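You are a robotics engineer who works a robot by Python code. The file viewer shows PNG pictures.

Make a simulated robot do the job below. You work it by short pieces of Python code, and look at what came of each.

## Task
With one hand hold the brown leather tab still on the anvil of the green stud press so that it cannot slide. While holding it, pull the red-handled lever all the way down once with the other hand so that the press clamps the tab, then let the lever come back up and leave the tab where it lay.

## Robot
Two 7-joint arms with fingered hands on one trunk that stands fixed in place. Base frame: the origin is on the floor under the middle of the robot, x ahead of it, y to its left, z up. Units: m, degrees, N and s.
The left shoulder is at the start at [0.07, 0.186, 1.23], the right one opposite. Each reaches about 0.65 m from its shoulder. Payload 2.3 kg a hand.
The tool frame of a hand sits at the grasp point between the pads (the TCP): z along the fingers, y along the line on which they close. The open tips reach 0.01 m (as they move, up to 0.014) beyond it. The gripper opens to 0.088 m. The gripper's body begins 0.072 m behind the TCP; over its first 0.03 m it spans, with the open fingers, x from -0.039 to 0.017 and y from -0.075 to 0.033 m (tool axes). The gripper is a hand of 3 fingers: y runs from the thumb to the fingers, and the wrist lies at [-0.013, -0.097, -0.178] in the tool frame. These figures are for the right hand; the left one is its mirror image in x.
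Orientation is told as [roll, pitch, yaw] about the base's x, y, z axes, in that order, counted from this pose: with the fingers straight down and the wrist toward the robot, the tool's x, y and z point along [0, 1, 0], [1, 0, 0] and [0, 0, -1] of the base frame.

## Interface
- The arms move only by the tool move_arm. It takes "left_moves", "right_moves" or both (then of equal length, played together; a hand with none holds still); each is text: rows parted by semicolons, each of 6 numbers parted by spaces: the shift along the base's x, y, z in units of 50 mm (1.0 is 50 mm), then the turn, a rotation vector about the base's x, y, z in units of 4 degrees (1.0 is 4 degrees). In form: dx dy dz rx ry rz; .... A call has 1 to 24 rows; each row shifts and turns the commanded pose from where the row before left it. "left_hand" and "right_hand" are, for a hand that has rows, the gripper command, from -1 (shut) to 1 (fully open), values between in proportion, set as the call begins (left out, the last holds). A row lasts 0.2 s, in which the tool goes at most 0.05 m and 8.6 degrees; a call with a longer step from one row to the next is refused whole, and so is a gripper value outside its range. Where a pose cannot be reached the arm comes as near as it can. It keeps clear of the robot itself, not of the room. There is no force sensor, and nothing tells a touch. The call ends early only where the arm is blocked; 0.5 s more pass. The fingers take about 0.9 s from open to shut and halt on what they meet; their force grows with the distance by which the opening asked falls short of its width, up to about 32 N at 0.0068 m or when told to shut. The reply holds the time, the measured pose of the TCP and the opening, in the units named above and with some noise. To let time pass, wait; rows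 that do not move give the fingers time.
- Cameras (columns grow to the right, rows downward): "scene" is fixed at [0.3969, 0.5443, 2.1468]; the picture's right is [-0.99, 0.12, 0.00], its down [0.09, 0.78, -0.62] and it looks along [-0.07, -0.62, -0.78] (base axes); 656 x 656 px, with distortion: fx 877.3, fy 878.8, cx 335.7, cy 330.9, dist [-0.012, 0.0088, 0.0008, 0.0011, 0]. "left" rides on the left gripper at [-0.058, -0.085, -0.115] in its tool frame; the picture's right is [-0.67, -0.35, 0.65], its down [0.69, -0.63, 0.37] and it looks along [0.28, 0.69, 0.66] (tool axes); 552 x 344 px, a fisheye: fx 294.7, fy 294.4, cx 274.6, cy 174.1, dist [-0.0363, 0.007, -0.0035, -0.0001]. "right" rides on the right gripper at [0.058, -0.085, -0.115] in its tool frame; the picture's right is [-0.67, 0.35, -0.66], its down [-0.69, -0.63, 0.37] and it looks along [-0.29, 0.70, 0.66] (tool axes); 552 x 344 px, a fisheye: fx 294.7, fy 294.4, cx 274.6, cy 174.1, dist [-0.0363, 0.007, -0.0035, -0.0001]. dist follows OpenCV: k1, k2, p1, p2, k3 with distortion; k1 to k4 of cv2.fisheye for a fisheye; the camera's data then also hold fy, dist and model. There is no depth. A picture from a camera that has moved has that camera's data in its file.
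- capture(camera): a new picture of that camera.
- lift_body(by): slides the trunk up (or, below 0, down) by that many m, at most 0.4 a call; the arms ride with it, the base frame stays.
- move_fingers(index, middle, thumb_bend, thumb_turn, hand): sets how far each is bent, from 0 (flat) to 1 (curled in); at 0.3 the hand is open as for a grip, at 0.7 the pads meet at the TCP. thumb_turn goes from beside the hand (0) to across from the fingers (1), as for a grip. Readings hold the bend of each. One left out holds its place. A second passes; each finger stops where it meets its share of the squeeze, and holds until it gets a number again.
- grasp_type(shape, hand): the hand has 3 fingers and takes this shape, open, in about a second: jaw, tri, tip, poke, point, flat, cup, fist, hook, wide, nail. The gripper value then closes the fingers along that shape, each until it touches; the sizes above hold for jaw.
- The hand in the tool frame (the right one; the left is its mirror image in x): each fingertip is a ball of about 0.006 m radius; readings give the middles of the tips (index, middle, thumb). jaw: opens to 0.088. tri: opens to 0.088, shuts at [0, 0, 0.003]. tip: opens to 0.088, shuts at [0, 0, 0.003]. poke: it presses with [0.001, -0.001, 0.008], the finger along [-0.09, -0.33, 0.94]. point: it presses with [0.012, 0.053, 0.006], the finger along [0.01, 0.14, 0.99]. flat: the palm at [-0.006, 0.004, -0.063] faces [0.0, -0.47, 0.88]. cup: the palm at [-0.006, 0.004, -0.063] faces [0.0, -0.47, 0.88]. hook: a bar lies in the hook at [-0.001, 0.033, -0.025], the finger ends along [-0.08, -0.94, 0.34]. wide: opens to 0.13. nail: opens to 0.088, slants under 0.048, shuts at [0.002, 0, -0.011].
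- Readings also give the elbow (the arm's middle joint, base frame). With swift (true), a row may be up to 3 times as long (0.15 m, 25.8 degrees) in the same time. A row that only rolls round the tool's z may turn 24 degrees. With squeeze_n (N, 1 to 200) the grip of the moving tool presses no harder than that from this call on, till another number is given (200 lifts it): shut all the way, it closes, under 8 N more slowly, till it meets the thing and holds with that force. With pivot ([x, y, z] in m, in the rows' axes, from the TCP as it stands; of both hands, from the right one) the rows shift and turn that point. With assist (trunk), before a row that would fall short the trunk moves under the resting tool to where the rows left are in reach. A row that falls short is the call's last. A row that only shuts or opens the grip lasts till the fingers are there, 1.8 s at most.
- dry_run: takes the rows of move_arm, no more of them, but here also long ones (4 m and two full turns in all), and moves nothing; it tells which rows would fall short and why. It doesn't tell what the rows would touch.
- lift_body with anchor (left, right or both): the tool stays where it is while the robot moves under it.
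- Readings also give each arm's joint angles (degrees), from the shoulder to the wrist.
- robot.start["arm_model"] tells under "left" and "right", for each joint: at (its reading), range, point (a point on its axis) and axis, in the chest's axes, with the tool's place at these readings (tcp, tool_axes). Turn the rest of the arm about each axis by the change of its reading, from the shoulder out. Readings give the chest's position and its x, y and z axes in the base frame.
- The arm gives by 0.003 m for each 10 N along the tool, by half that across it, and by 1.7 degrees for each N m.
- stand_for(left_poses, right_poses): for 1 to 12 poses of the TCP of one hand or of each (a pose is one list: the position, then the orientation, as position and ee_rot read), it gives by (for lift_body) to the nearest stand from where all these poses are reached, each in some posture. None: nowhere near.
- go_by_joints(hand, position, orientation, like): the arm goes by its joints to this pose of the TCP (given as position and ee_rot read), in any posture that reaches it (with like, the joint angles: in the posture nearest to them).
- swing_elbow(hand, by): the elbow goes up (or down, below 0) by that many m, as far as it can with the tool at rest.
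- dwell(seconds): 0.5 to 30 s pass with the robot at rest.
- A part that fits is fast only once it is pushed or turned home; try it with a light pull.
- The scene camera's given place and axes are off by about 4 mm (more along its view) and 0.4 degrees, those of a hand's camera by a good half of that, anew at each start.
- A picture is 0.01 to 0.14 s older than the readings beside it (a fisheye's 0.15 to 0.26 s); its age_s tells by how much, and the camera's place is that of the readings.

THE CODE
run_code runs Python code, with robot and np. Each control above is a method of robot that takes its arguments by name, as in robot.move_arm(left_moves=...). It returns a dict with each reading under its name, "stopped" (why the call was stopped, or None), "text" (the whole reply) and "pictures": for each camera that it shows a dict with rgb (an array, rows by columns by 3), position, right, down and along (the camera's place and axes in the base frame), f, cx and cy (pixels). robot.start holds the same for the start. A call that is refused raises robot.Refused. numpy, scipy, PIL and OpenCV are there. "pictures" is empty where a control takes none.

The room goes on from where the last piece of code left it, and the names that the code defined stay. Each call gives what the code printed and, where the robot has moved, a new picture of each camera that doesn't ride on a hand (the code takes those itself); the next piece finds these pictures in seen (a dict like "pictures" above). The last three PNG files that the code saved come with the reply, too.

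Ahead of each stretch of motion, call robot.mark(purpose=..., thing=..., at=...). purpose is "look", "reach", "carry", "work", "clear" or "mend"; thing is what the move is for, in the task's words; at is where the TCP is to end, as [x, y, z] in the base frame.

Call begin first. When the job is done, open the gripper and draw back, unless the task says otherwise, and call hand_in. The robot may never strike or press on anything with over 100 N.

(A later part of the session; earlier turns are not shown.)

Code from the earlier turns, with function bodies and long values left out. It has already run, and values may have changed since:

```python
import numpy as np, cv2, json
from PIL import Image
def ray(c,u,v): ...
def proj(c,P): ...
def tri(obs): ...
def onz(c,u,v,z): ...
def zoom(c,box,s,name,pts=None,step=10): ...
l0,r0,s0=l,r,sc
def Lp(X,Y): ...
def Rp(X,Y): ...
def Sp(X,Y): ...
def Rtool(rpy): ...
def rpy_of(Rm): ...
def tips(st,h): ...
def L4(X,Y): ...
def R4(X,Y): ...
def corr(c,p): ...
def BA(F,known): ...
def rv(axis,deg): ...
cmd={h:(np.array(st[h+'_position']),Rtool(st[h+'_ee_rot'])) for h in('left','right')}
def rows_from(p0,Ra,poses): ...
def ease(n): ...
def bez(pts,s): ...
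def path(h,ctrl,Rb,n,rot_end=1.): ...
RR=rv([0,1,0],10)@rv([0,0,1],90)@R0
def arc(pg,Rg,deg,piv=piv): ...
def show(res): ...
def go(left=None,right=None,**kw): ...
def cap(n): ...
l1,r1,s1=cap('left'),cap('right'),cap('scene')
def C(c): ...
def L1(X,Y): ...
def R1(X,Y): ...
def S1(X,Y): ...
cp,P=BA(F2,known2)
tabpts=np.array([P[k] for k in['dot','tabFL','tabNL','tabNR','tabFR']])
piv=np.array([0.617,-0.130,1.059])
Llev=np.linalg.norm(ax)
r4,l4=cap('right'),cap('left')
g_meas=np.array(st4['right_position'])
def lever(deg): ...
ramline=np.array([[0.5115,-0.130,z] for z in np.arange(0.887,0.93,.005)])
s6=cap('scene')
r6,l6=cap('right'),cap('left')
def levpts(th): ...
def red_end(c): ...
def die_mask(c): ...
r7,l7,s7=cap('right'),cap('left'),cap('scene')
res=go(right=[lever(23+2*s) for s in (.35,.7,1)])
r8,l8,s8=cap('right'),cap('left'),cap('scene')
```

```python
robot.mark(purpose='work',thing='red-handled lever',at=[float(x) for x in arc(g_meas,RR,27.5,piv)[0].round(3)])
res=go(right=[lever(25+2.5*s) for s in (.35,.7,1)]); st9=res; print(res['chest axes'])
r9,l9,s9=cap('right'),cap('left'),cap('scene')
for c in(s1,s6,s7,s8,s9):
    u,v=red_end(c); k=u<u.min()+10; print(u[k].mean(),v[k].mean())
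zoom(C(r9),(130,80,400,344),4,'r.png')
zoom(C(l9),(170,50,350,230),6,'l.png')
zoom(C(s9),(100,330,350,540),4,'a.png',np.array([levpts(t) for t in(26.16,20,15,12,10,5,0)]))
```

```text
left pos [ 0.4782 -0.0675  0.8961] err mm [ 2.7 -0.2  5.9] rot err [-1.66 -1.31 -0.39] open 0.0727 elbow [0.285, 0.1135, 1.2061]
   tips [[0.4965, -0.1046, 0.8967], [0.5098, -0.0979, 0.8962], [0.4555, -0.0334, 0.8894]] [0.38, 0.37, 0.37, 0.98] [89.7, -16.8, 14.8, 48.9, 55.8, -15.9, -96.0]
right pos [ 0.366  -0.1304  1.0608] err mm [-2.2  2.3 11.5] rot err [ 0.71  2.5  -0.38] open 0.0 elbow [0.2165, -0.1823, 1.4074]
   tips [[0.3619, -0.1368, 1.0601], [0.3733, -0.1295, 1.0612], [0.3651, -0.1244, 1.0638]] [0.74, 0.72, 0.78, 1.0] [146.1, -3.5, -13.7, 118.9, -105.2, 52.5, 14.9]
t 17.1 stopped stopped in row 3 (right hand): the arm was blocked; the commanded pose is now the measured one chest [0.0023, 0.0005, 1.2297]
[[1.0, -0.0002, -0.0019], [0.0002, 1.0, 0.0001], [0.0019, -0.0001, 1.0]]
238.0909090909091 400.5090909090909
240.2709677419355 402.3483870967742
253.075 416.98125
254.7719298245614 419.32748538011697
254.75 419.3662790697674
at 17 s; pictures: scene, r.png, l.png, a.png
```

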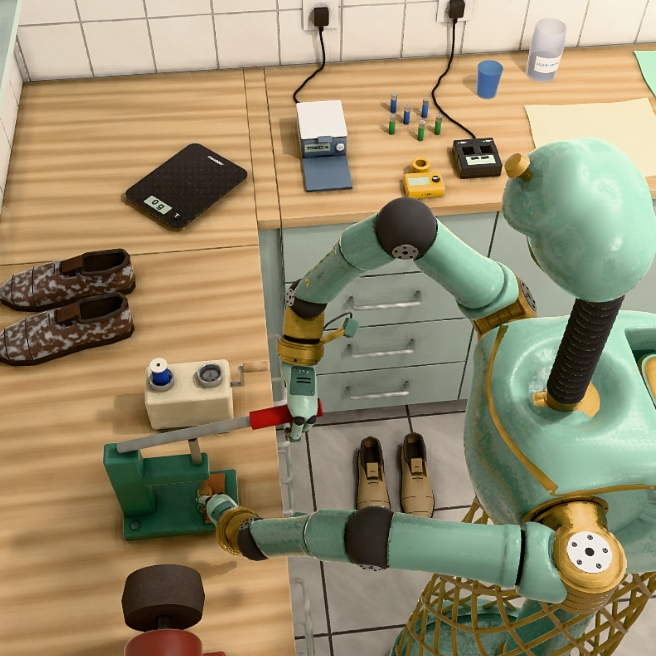

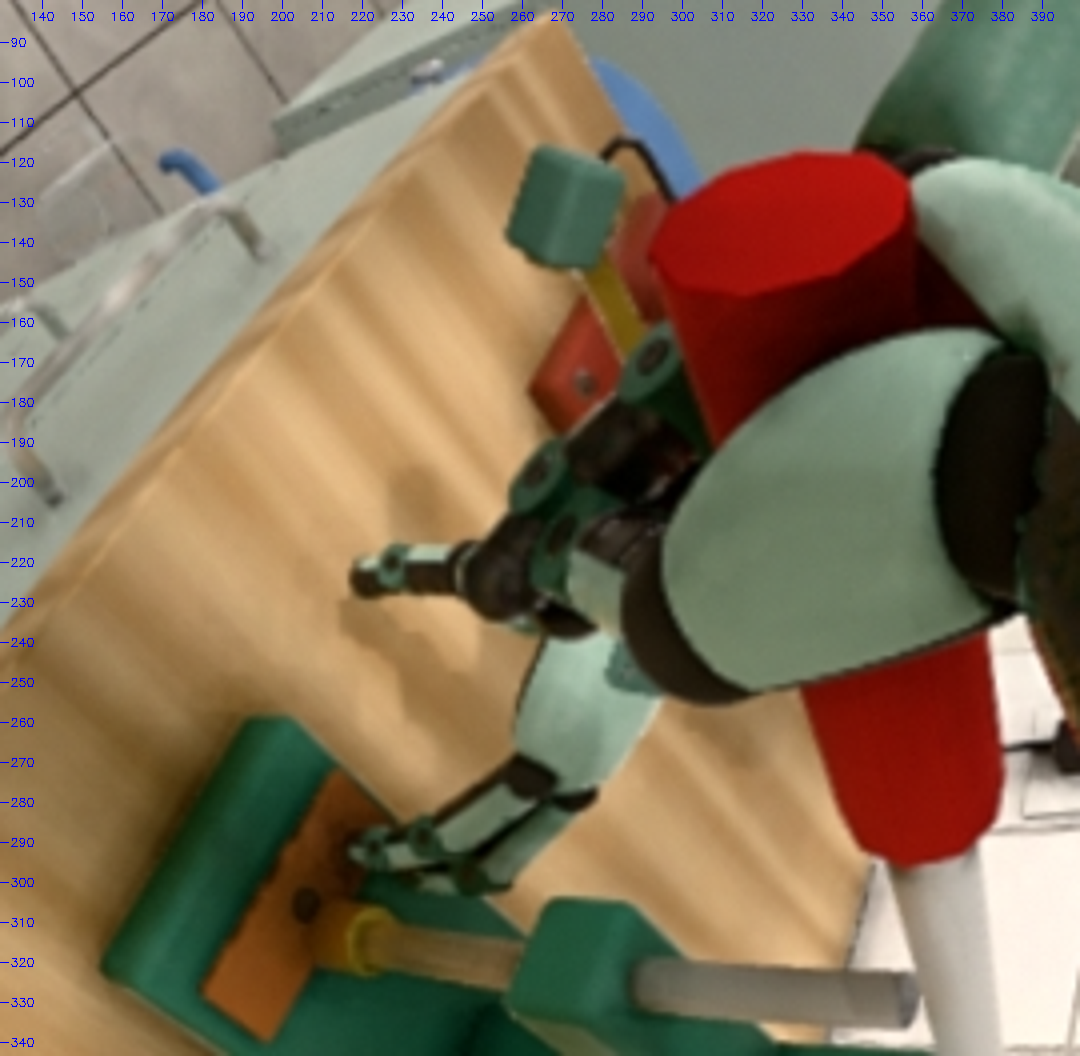

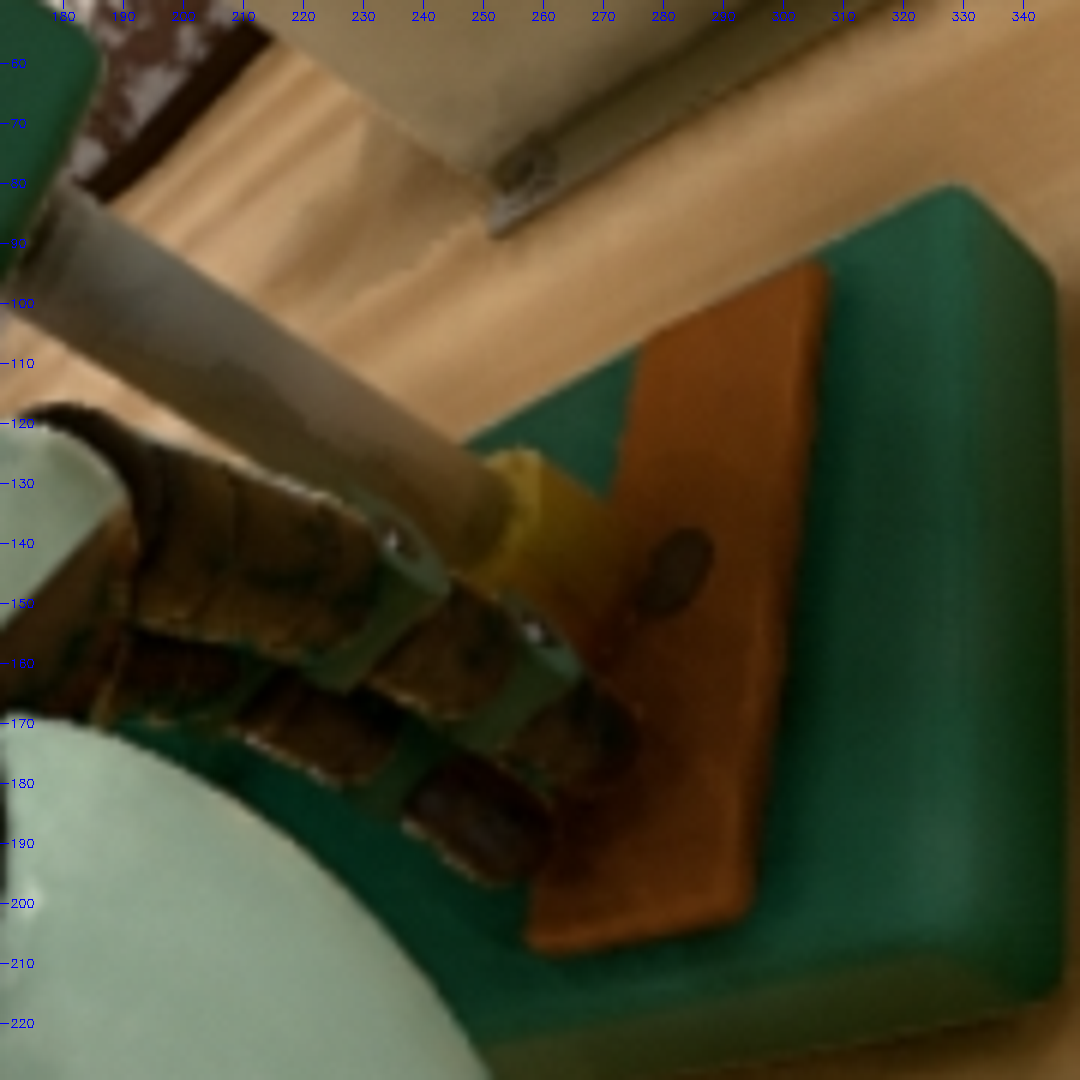

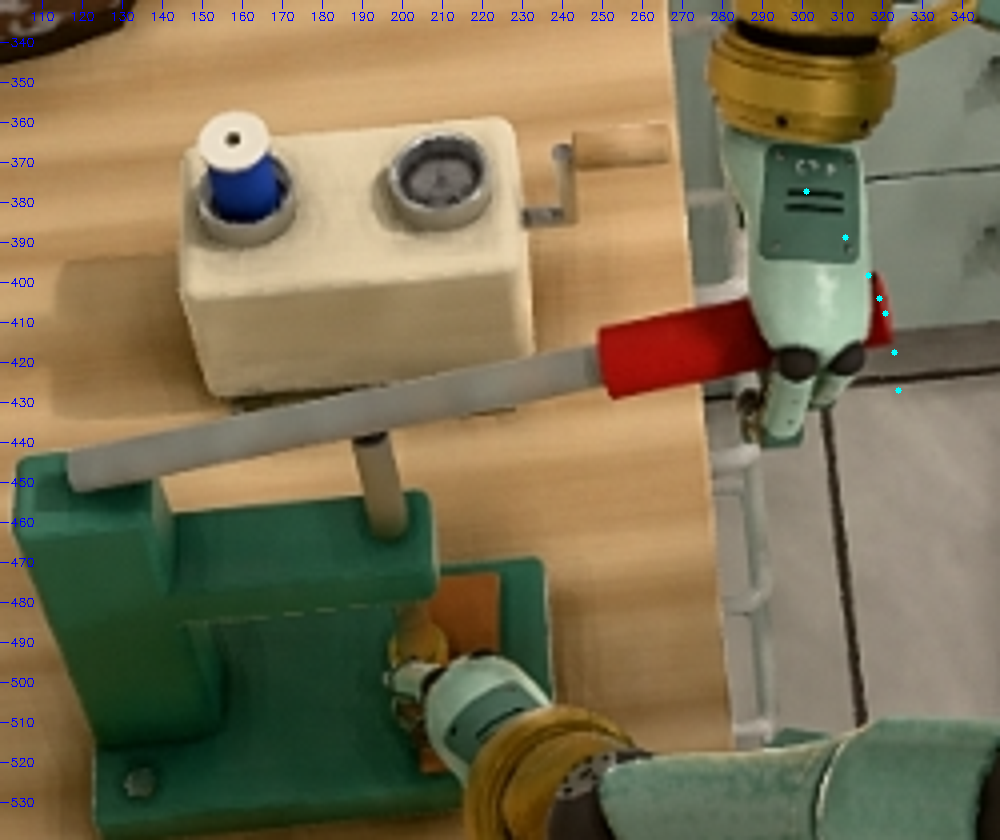

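```python
cmd['right']=(np.array(st9['right_position']),Rtool(st9['right_ee_rot']))
pb,Rb=cmd['right']
poses=[arc(pb,Rb,-16.8*s,piv) for s in ease(9)]
robot.mark(purpose='work',thing='red-handled lever',at=[float(x) for x in poses[-1][0].round(3)])
res=go(right=poses); st10=res; print(res['chest axes'])
r10,l10,s10=cap('right'),cap('left'),cap('scene')
for c in(s1,s10):
    u,v=red_end(c); k=u<u.min()+10; print(u[k].mean(),v[k].mean())
zoom(C(r10),(130,80,400,344),4,'r.png')
zoom(C(l10),(170,50,350,230),6,'l.png',tabpts)
zoom(C(s10),(100,330,350,540),4,'a.png',np.r_[np.array([levpts(t) for t in(26.16,20)]),tabpts])
```

```text
left pos [ 0.4793 -0.067   0.8969] err mm [3.8 0.3 6.7] rot err [-1.35 -1.23 -0.28] open 0.0717 elbow [0.2894, 0.1135, 1.207]
   tips [[0.4977, -0.1041, 0.8973], [0.5093, -0.0971, 0.8958], [0.4566, -0.0329, 0.8904]] [0.38, 0.38, 0.37, 0.98] [90.1, -16.9, 14.8, 49.5, 56.0, -15.6, -96.0]
right pos [ 0.3784 -0.1315  1.1302] err mm [ 1.2 -1.1 -3.1] rot err [ 0.14 -0.6   0.28] open 0.0 elbow [0.2164, -0.1579, 1.4051]
   tips [[0.3749, -0.1367, 1.1311], [0.3855, -0.1305, 1.1286], [0.3784, -0.1255, 1.1334]] [0.74, 0.72, 0.78, 1.0] [145.9, -9.3, -20.3, 95.1, -123.3, 77.9, 51.6]
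t 19.3 stopped None chest [0.0046, -0.0006, 1.2305]
[[1.0, 0.0, -0.0039], [0.0, 1.0, 0.0002], [0.0039, -0.0002, 1.0]]
238.0909090909091 400.5090909090909
238.0609756097561 400.5670731707317
at 19 s; pictures: scene, r.png, l.png, a.png
```

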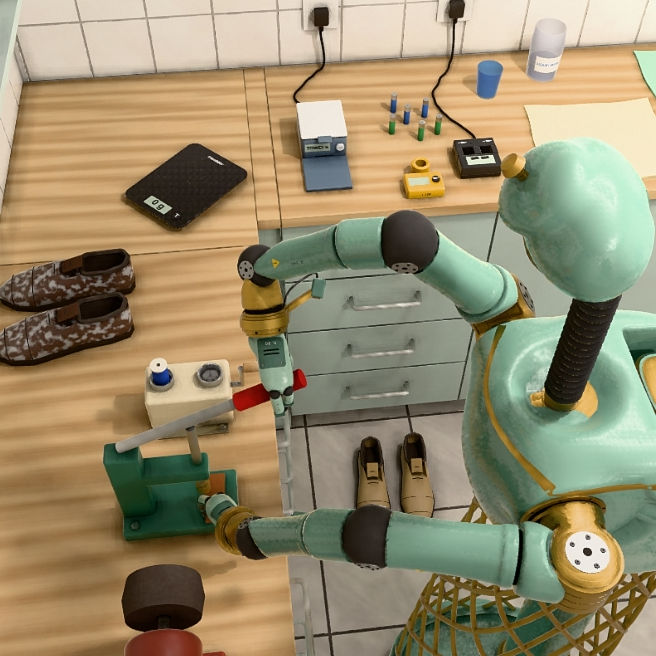

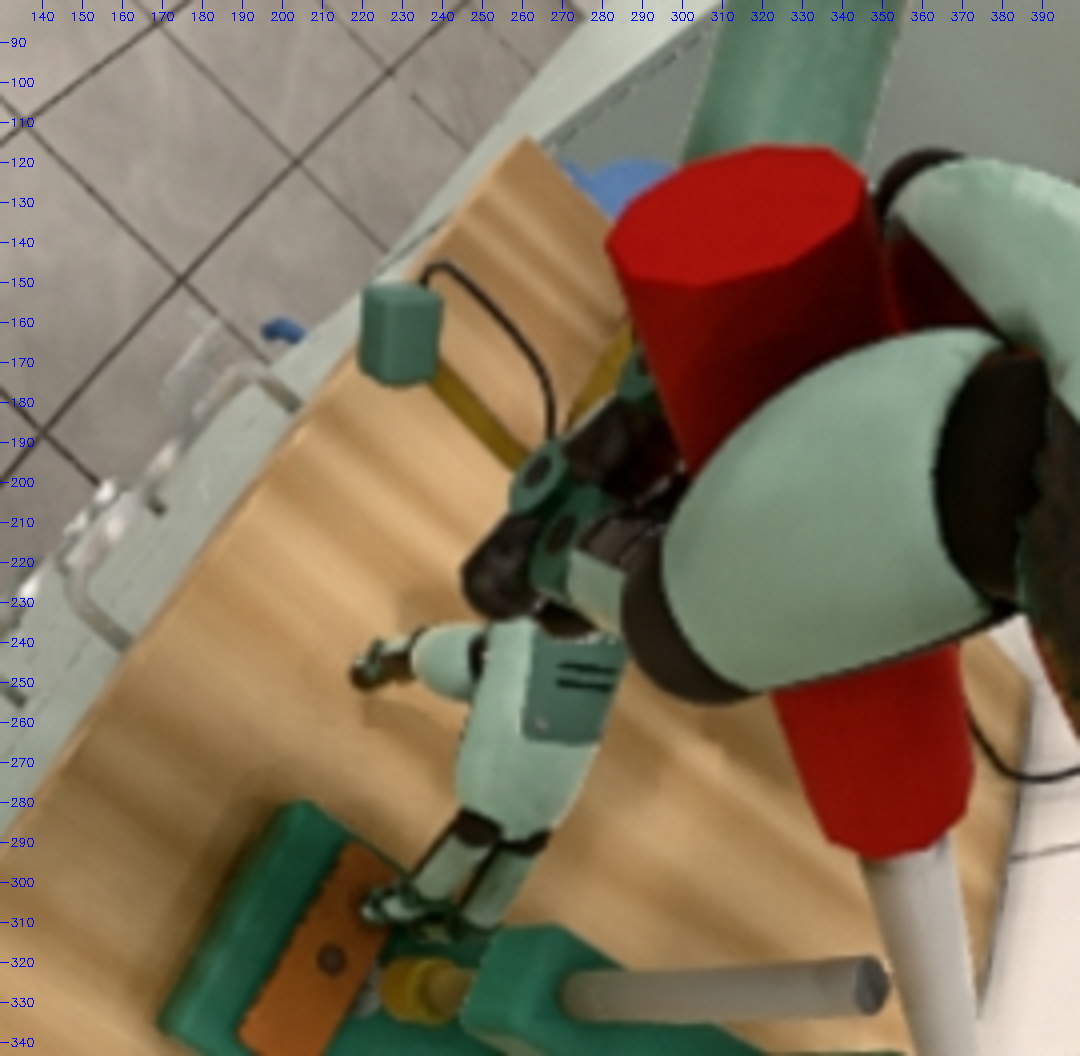

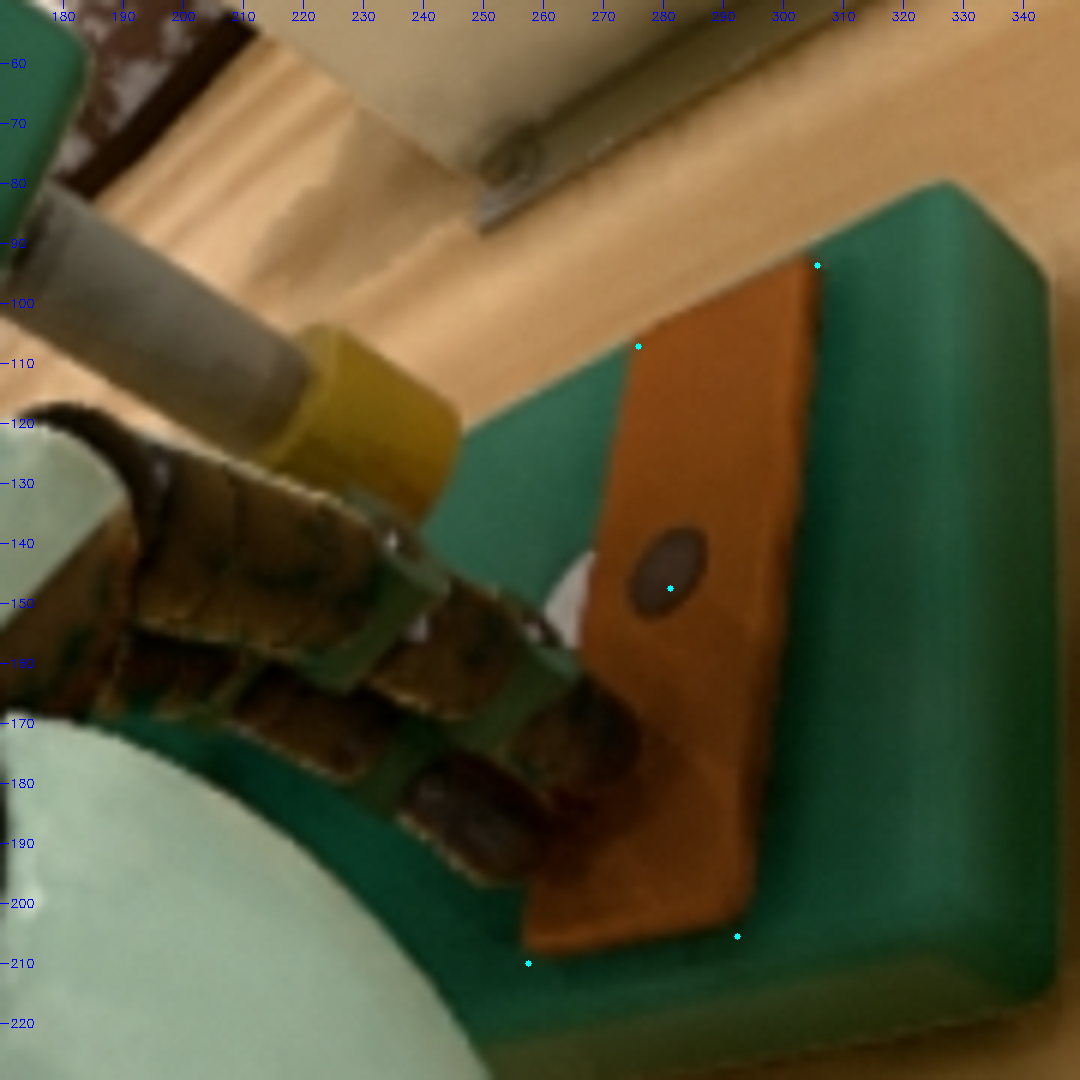

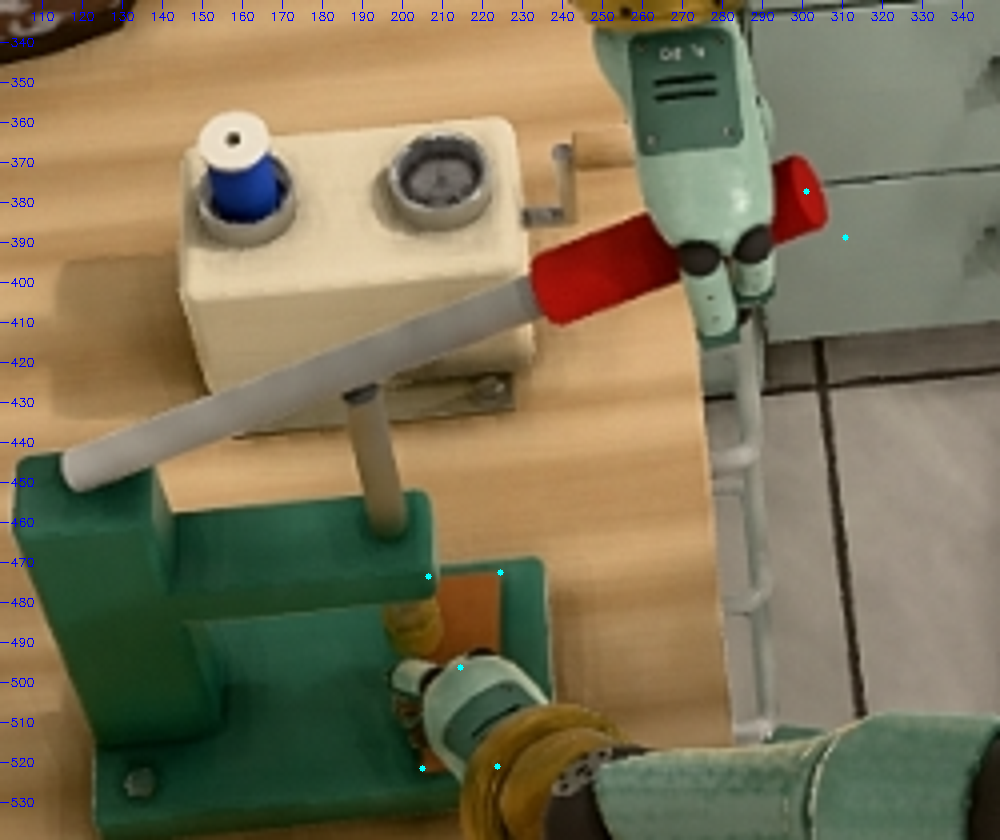

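```python
pr0,Rr=cmd['right']; pl0,Rl=cmd['left']
endR=np.array([0.365,-0.20,1.29]); endL=np.array([0.415,0.03,1.06])
robot.mark(purpose='clear',thing='red-handled lever',at=[float(x) for x in endR])
res=go(right=[(pr0,Rr)],right_hand=1,squeeze_n=200)
print(res['right_opening'])
pr=path('right',[pr0+[0,0,.11],pr0+[0,0,.15],endR],Rr,10)
pl=path('left',[pl0+[0,0,.05],pl0+[-.045,.06,.07],endL],Rl,10)
print([p.round(3).tolist() for p,_ in pr]);print([p.round(3).tolist() for p,_ in pl])
print(robot.dry_run(left_moves=rows_from(*cmd['left'],pl),right_moves=rows_from(*cmd['right'],pr))['text'])
```

```text
left pos [ 0.4797 -0.067   0.8964] err mm [4.2 0.3 6.2] rot err [-1.1  -1.07 -0.18] open 0.0711 elbow [0.2894, 0.1135, 1.207]
   tips [[0.4981, -0.104, 0.8966], [0.5096, -0.0969, 0.8971], [0.4569, -0.0329, 0.8902]] [0.38, 0.38, 0.37, 0.98] [90.1, -16.9, 14.9, 49.7, 56.0, -15.4, -96.1]
right pos [ 0.3802 -0.1305  1.1326] err mm [ 3.  -0.1 -0.7] rot err [ 0.24 -0.4   0.28] open 0.0875 elbow [0.2121, -0.1594, 1.4084]
   tips [[0.3755, -0.0822, 1.1316], [0.3894, -0.0805, 1.1302], [0.3802, -0.1808, 1.1308]] [0.3, 0.3, 0.33, 0.97] [146.1, -9.3, -20.3, 95.0, -123.4, 78.3, 52.0]
t 22.3 stopped None chest [0.0056, -0.0004, 1.2308]
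0.0875
[[0.377, -0.13, 1.15], [0.377, -0.131, 1.175], [0.377, -0.131, 1.202], [0.377, -0.134, 1.228], [0.376, -0.139, 1.25], [0.374, -0.148, 1.267], [0.372, -0.16, 1.278], [0.369, -0.175, 1.285], [0.367, -0.189, 1.289], [0.365, -0.2, 1.29]]
[[0.475, -0.067, 0.898], [0.473, -0.064, 0.909], [0.468, -0.058, 0.923], [0.461, -0.047, 0.939], [0.451, -0.033, 0.956], [0.44, -0.016, 0.977], [0.431, -0.0, 0.999], [0.423, 0.014, 1.023], [0.418, 0.024, 1.045], [0.415, 0.03, 1.06]]
every row is in reach
left fingertips at the last pose, as now bent (base frame): [[0.436, -0.008, 1.066], [0.448, 0.0, 1.066], [0.395, 0.065, 1.059]]
right fingertips at the last pose, as now bent (base frame): [[0.361, -0.151, 1.287], [0.375, -0.15, 1.286], [0.366, -0.25, 1.287]]
at 22 s; pictures: scene
```

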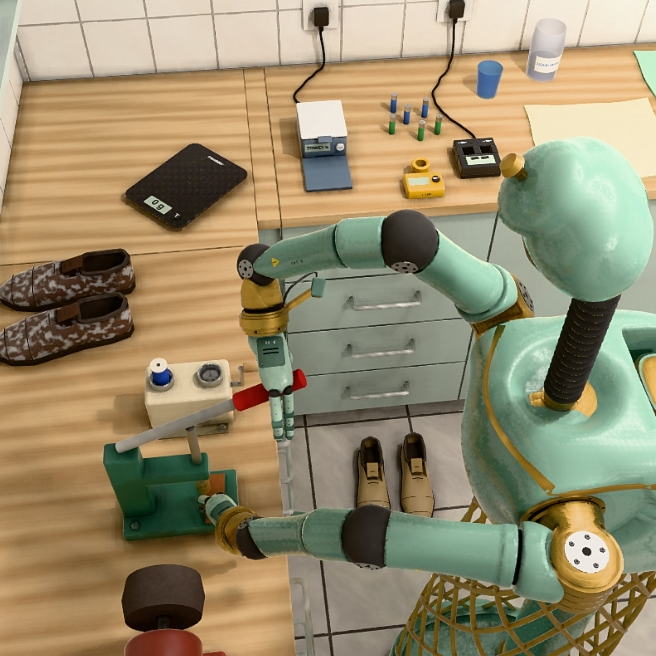

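```python
pl[0]=(pl0+[0,0,.007],Rl); pl[1]=(pl0+[0,0,.019],Rl); pl[2]=(pl0+[-.005,.007,.033],Rl)
robot.mark(purpose='clear',thing='brown leather tab',at=[float(x) for x in endL])
res=go(pl,pr)
sE,lE=cap('scene'),cap('left')
box=(95,350,325,550)
a=np.hstack([np.array(Image.fromarray(c['rgb']).crop((180,455,250,540)).resize((560,680),Image.BICUBIC)) for c in(s0,sE)])
Image.fromarray(a).save('a.png')
Image.fromarray(lE['rgb']).resize((1104,688),Image.LANCZOS).save('l.png')
def tabc(c):
    im=c['rgb'].astype(float)[465:530,200:232]; m=(im[...,0]>1.4*im[...,1])&(im[...,0]>100)&(im[...,1]<110)
    v,u=np.nonzero(m); return len(u),u.mean().round(2),v.mean().round(2)
print(tabc(s0),tabc(sE))
u,v=red_end(sE); k=u<u.min()+10; print(u[k].mean(),v[k].mean())
```

```text
left pos [0.4177 0.0285 1.0675] err mm [ 2.7 -1.5  7.5] rot err [-0.85 -0.9  -0.28] open 0.0711 elbow [0.2376, 0.2158, 1.3873]
   tips [[0.4361, -0.0086, 1.0675], [0.4485, -0.0014, 1.0665], [0.3949, 0.0627, 1.0615]] [0.38, 0.38, 0.37, 0.98] [138.4, 9.5, 22.7, 107.3, 53.0, -11.5, -101.5]
right pos [ 0.3664 -0.1994  1.288 ] err mm [ 1.4  0.6 -2. ] rot err [ 0.24 -0.4   0.28] open 0.0875 elbow [0.1901, -0.2044, 1.4235]
   tips [[0.3617, -0.1511, 1.287], [0.3756, -0.1494, 1.2856], [0.3664, -0.2497, 1.2862]] [0.3, 0.3, 0.33, 0.97] [153.8, 1.8, -30.7, 61.4, -133.1, 111.1, 71.2]
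t 25.4 stopped None chest [0.006, -0.0006, 1.2307]
(715, np.float64(15.23), np.float64(34.55)) (648, np.float64(15.68), np.float64(35.0))
238.1024096385542 400.45180722891564
at 25 s; pictures: scene, a.png, l.png
```

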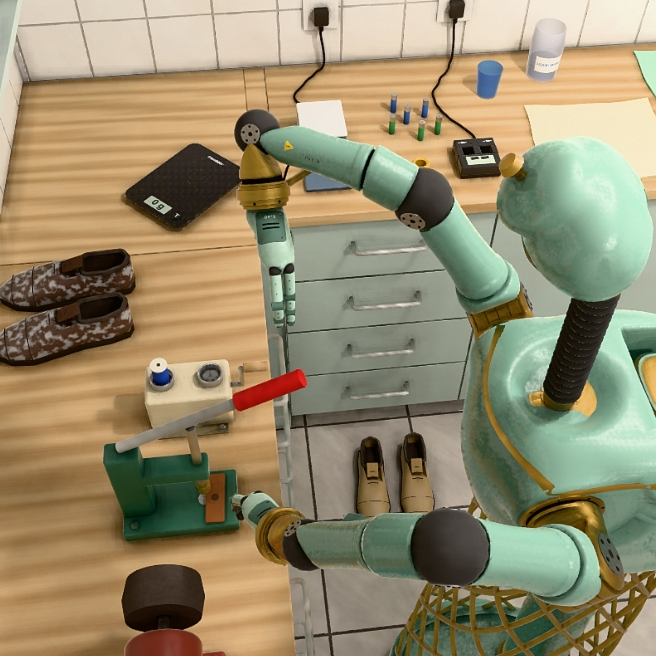

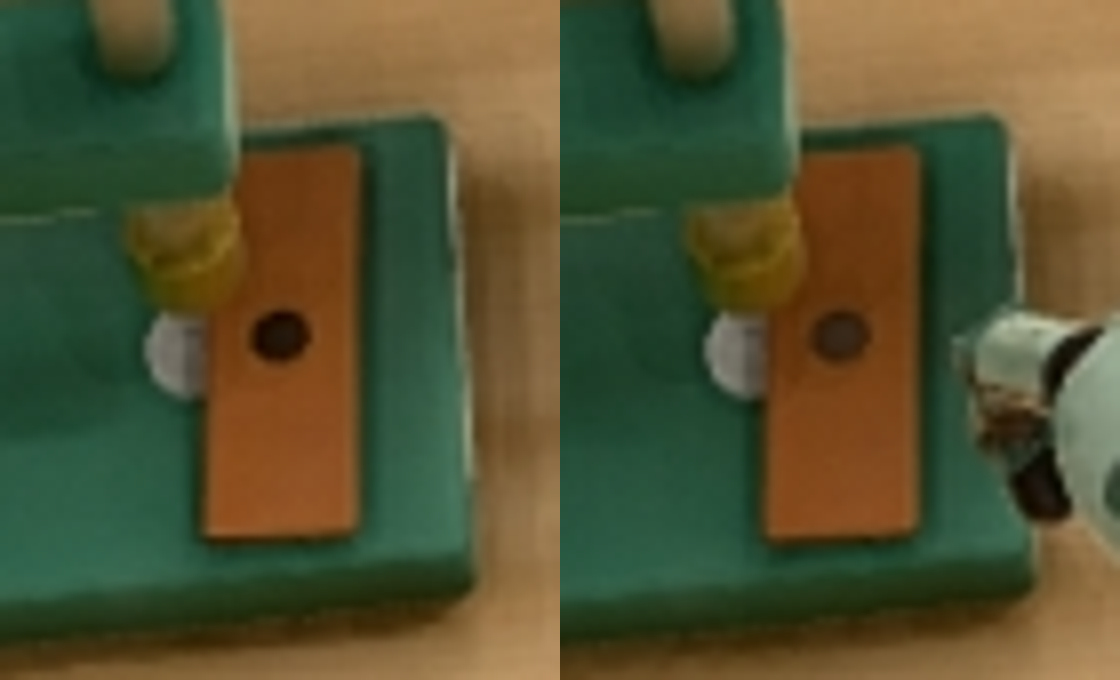

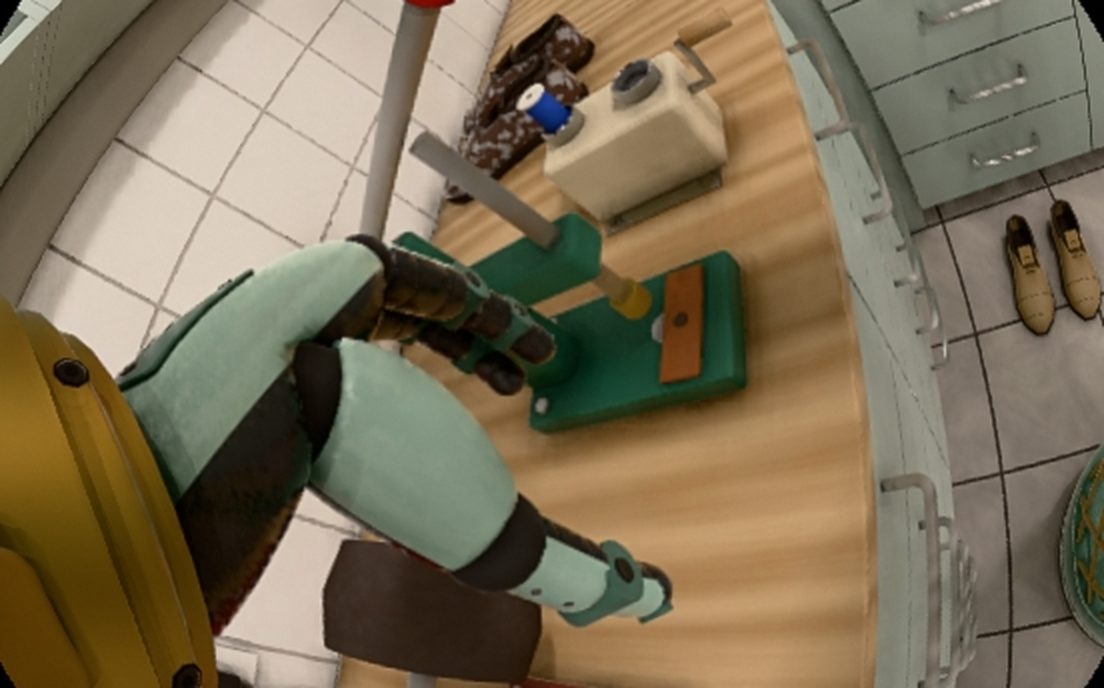

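```python
def spot(c):
    u,v=proj(C(c),P['dot'])[0]; im=c['rgb'].astype(float)
    g=cv2.GaussianBlur(im,(0,0),1.5); rr=g[...,0]-g[...,2]
    u0,v0=int(u),int(v); w=rr[v0-5:v0+6,u0-5:u0+6]; dv,du=np.unravel_index(w.argmin(),w.shape); u0+=du-5; v0+=dv-5
    u1,v1=proj(C(c),P['dot']+[-0.005,-0.018,0])[0].round().astype(int)
    return im[v0-1:v0+2,u0-1:u0+2].mean((0,1)).round(),im[v1-1:v1+2,u1-1:u1+2].mean((0,1)).round()
for n in 'l1 l2 l4 l6 l7 l8 l9 l10 lE r6 r7 r8 r9 r10'.split(): print(n,*spot(globals()[n]))
ims=[]
for c in(l6,l7,l8,l9,l10):
    ims.append(np.array(Image.fromarray(c['rgb']).crop((245,110,305,175)).resize((300,325),Image.BICUBIC)))
Image.fromarray(np.clip(np.hstack(ims)*1.7,0,255).astype(np.uint8)).save('a.png')
```

```text
l1 [32. 20.  6.] [125.  67.  18.]
l2 [23. 13.  3.] [105.  54.  12.]
l4 [28. 19.  7.] [111.  57.  13.]
l6 [29. 19.  6.] [118.  62.  15.]
l7 [17.  8.  0.] [107.  56.  12.]
l8 [17. 10.  0.] [98. 51. 10.]
l9 [24. 14.  2.] [91. 46.  8.]
l10 [58. 41. 27.] [119.  62.  15.]
lE [47. 30. 15.] [97. 50. 12.]
r6 [23. 12.  2.] [120.  66.  18.]
r7 [17.  8.  1.] [109.  59.  14.]
r8 [14.  7.  0.] [109.  59.  15.]
r9 [32. 25.  3.] [117.  64.  17.]
r10 [50. 33. 16.] [121.  66.  18.]
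at 25 s; pictures: a.png
```

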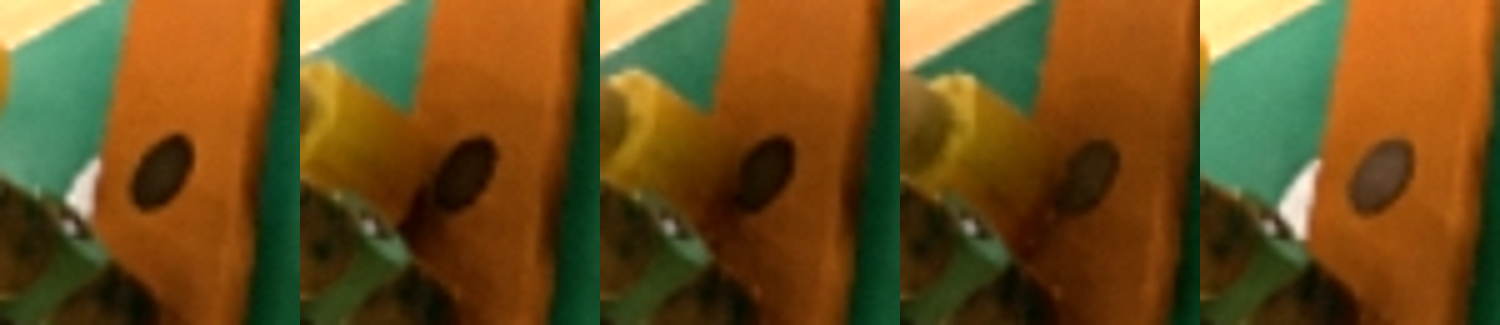

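Request:
hand_in()

```text
Handed in.
```

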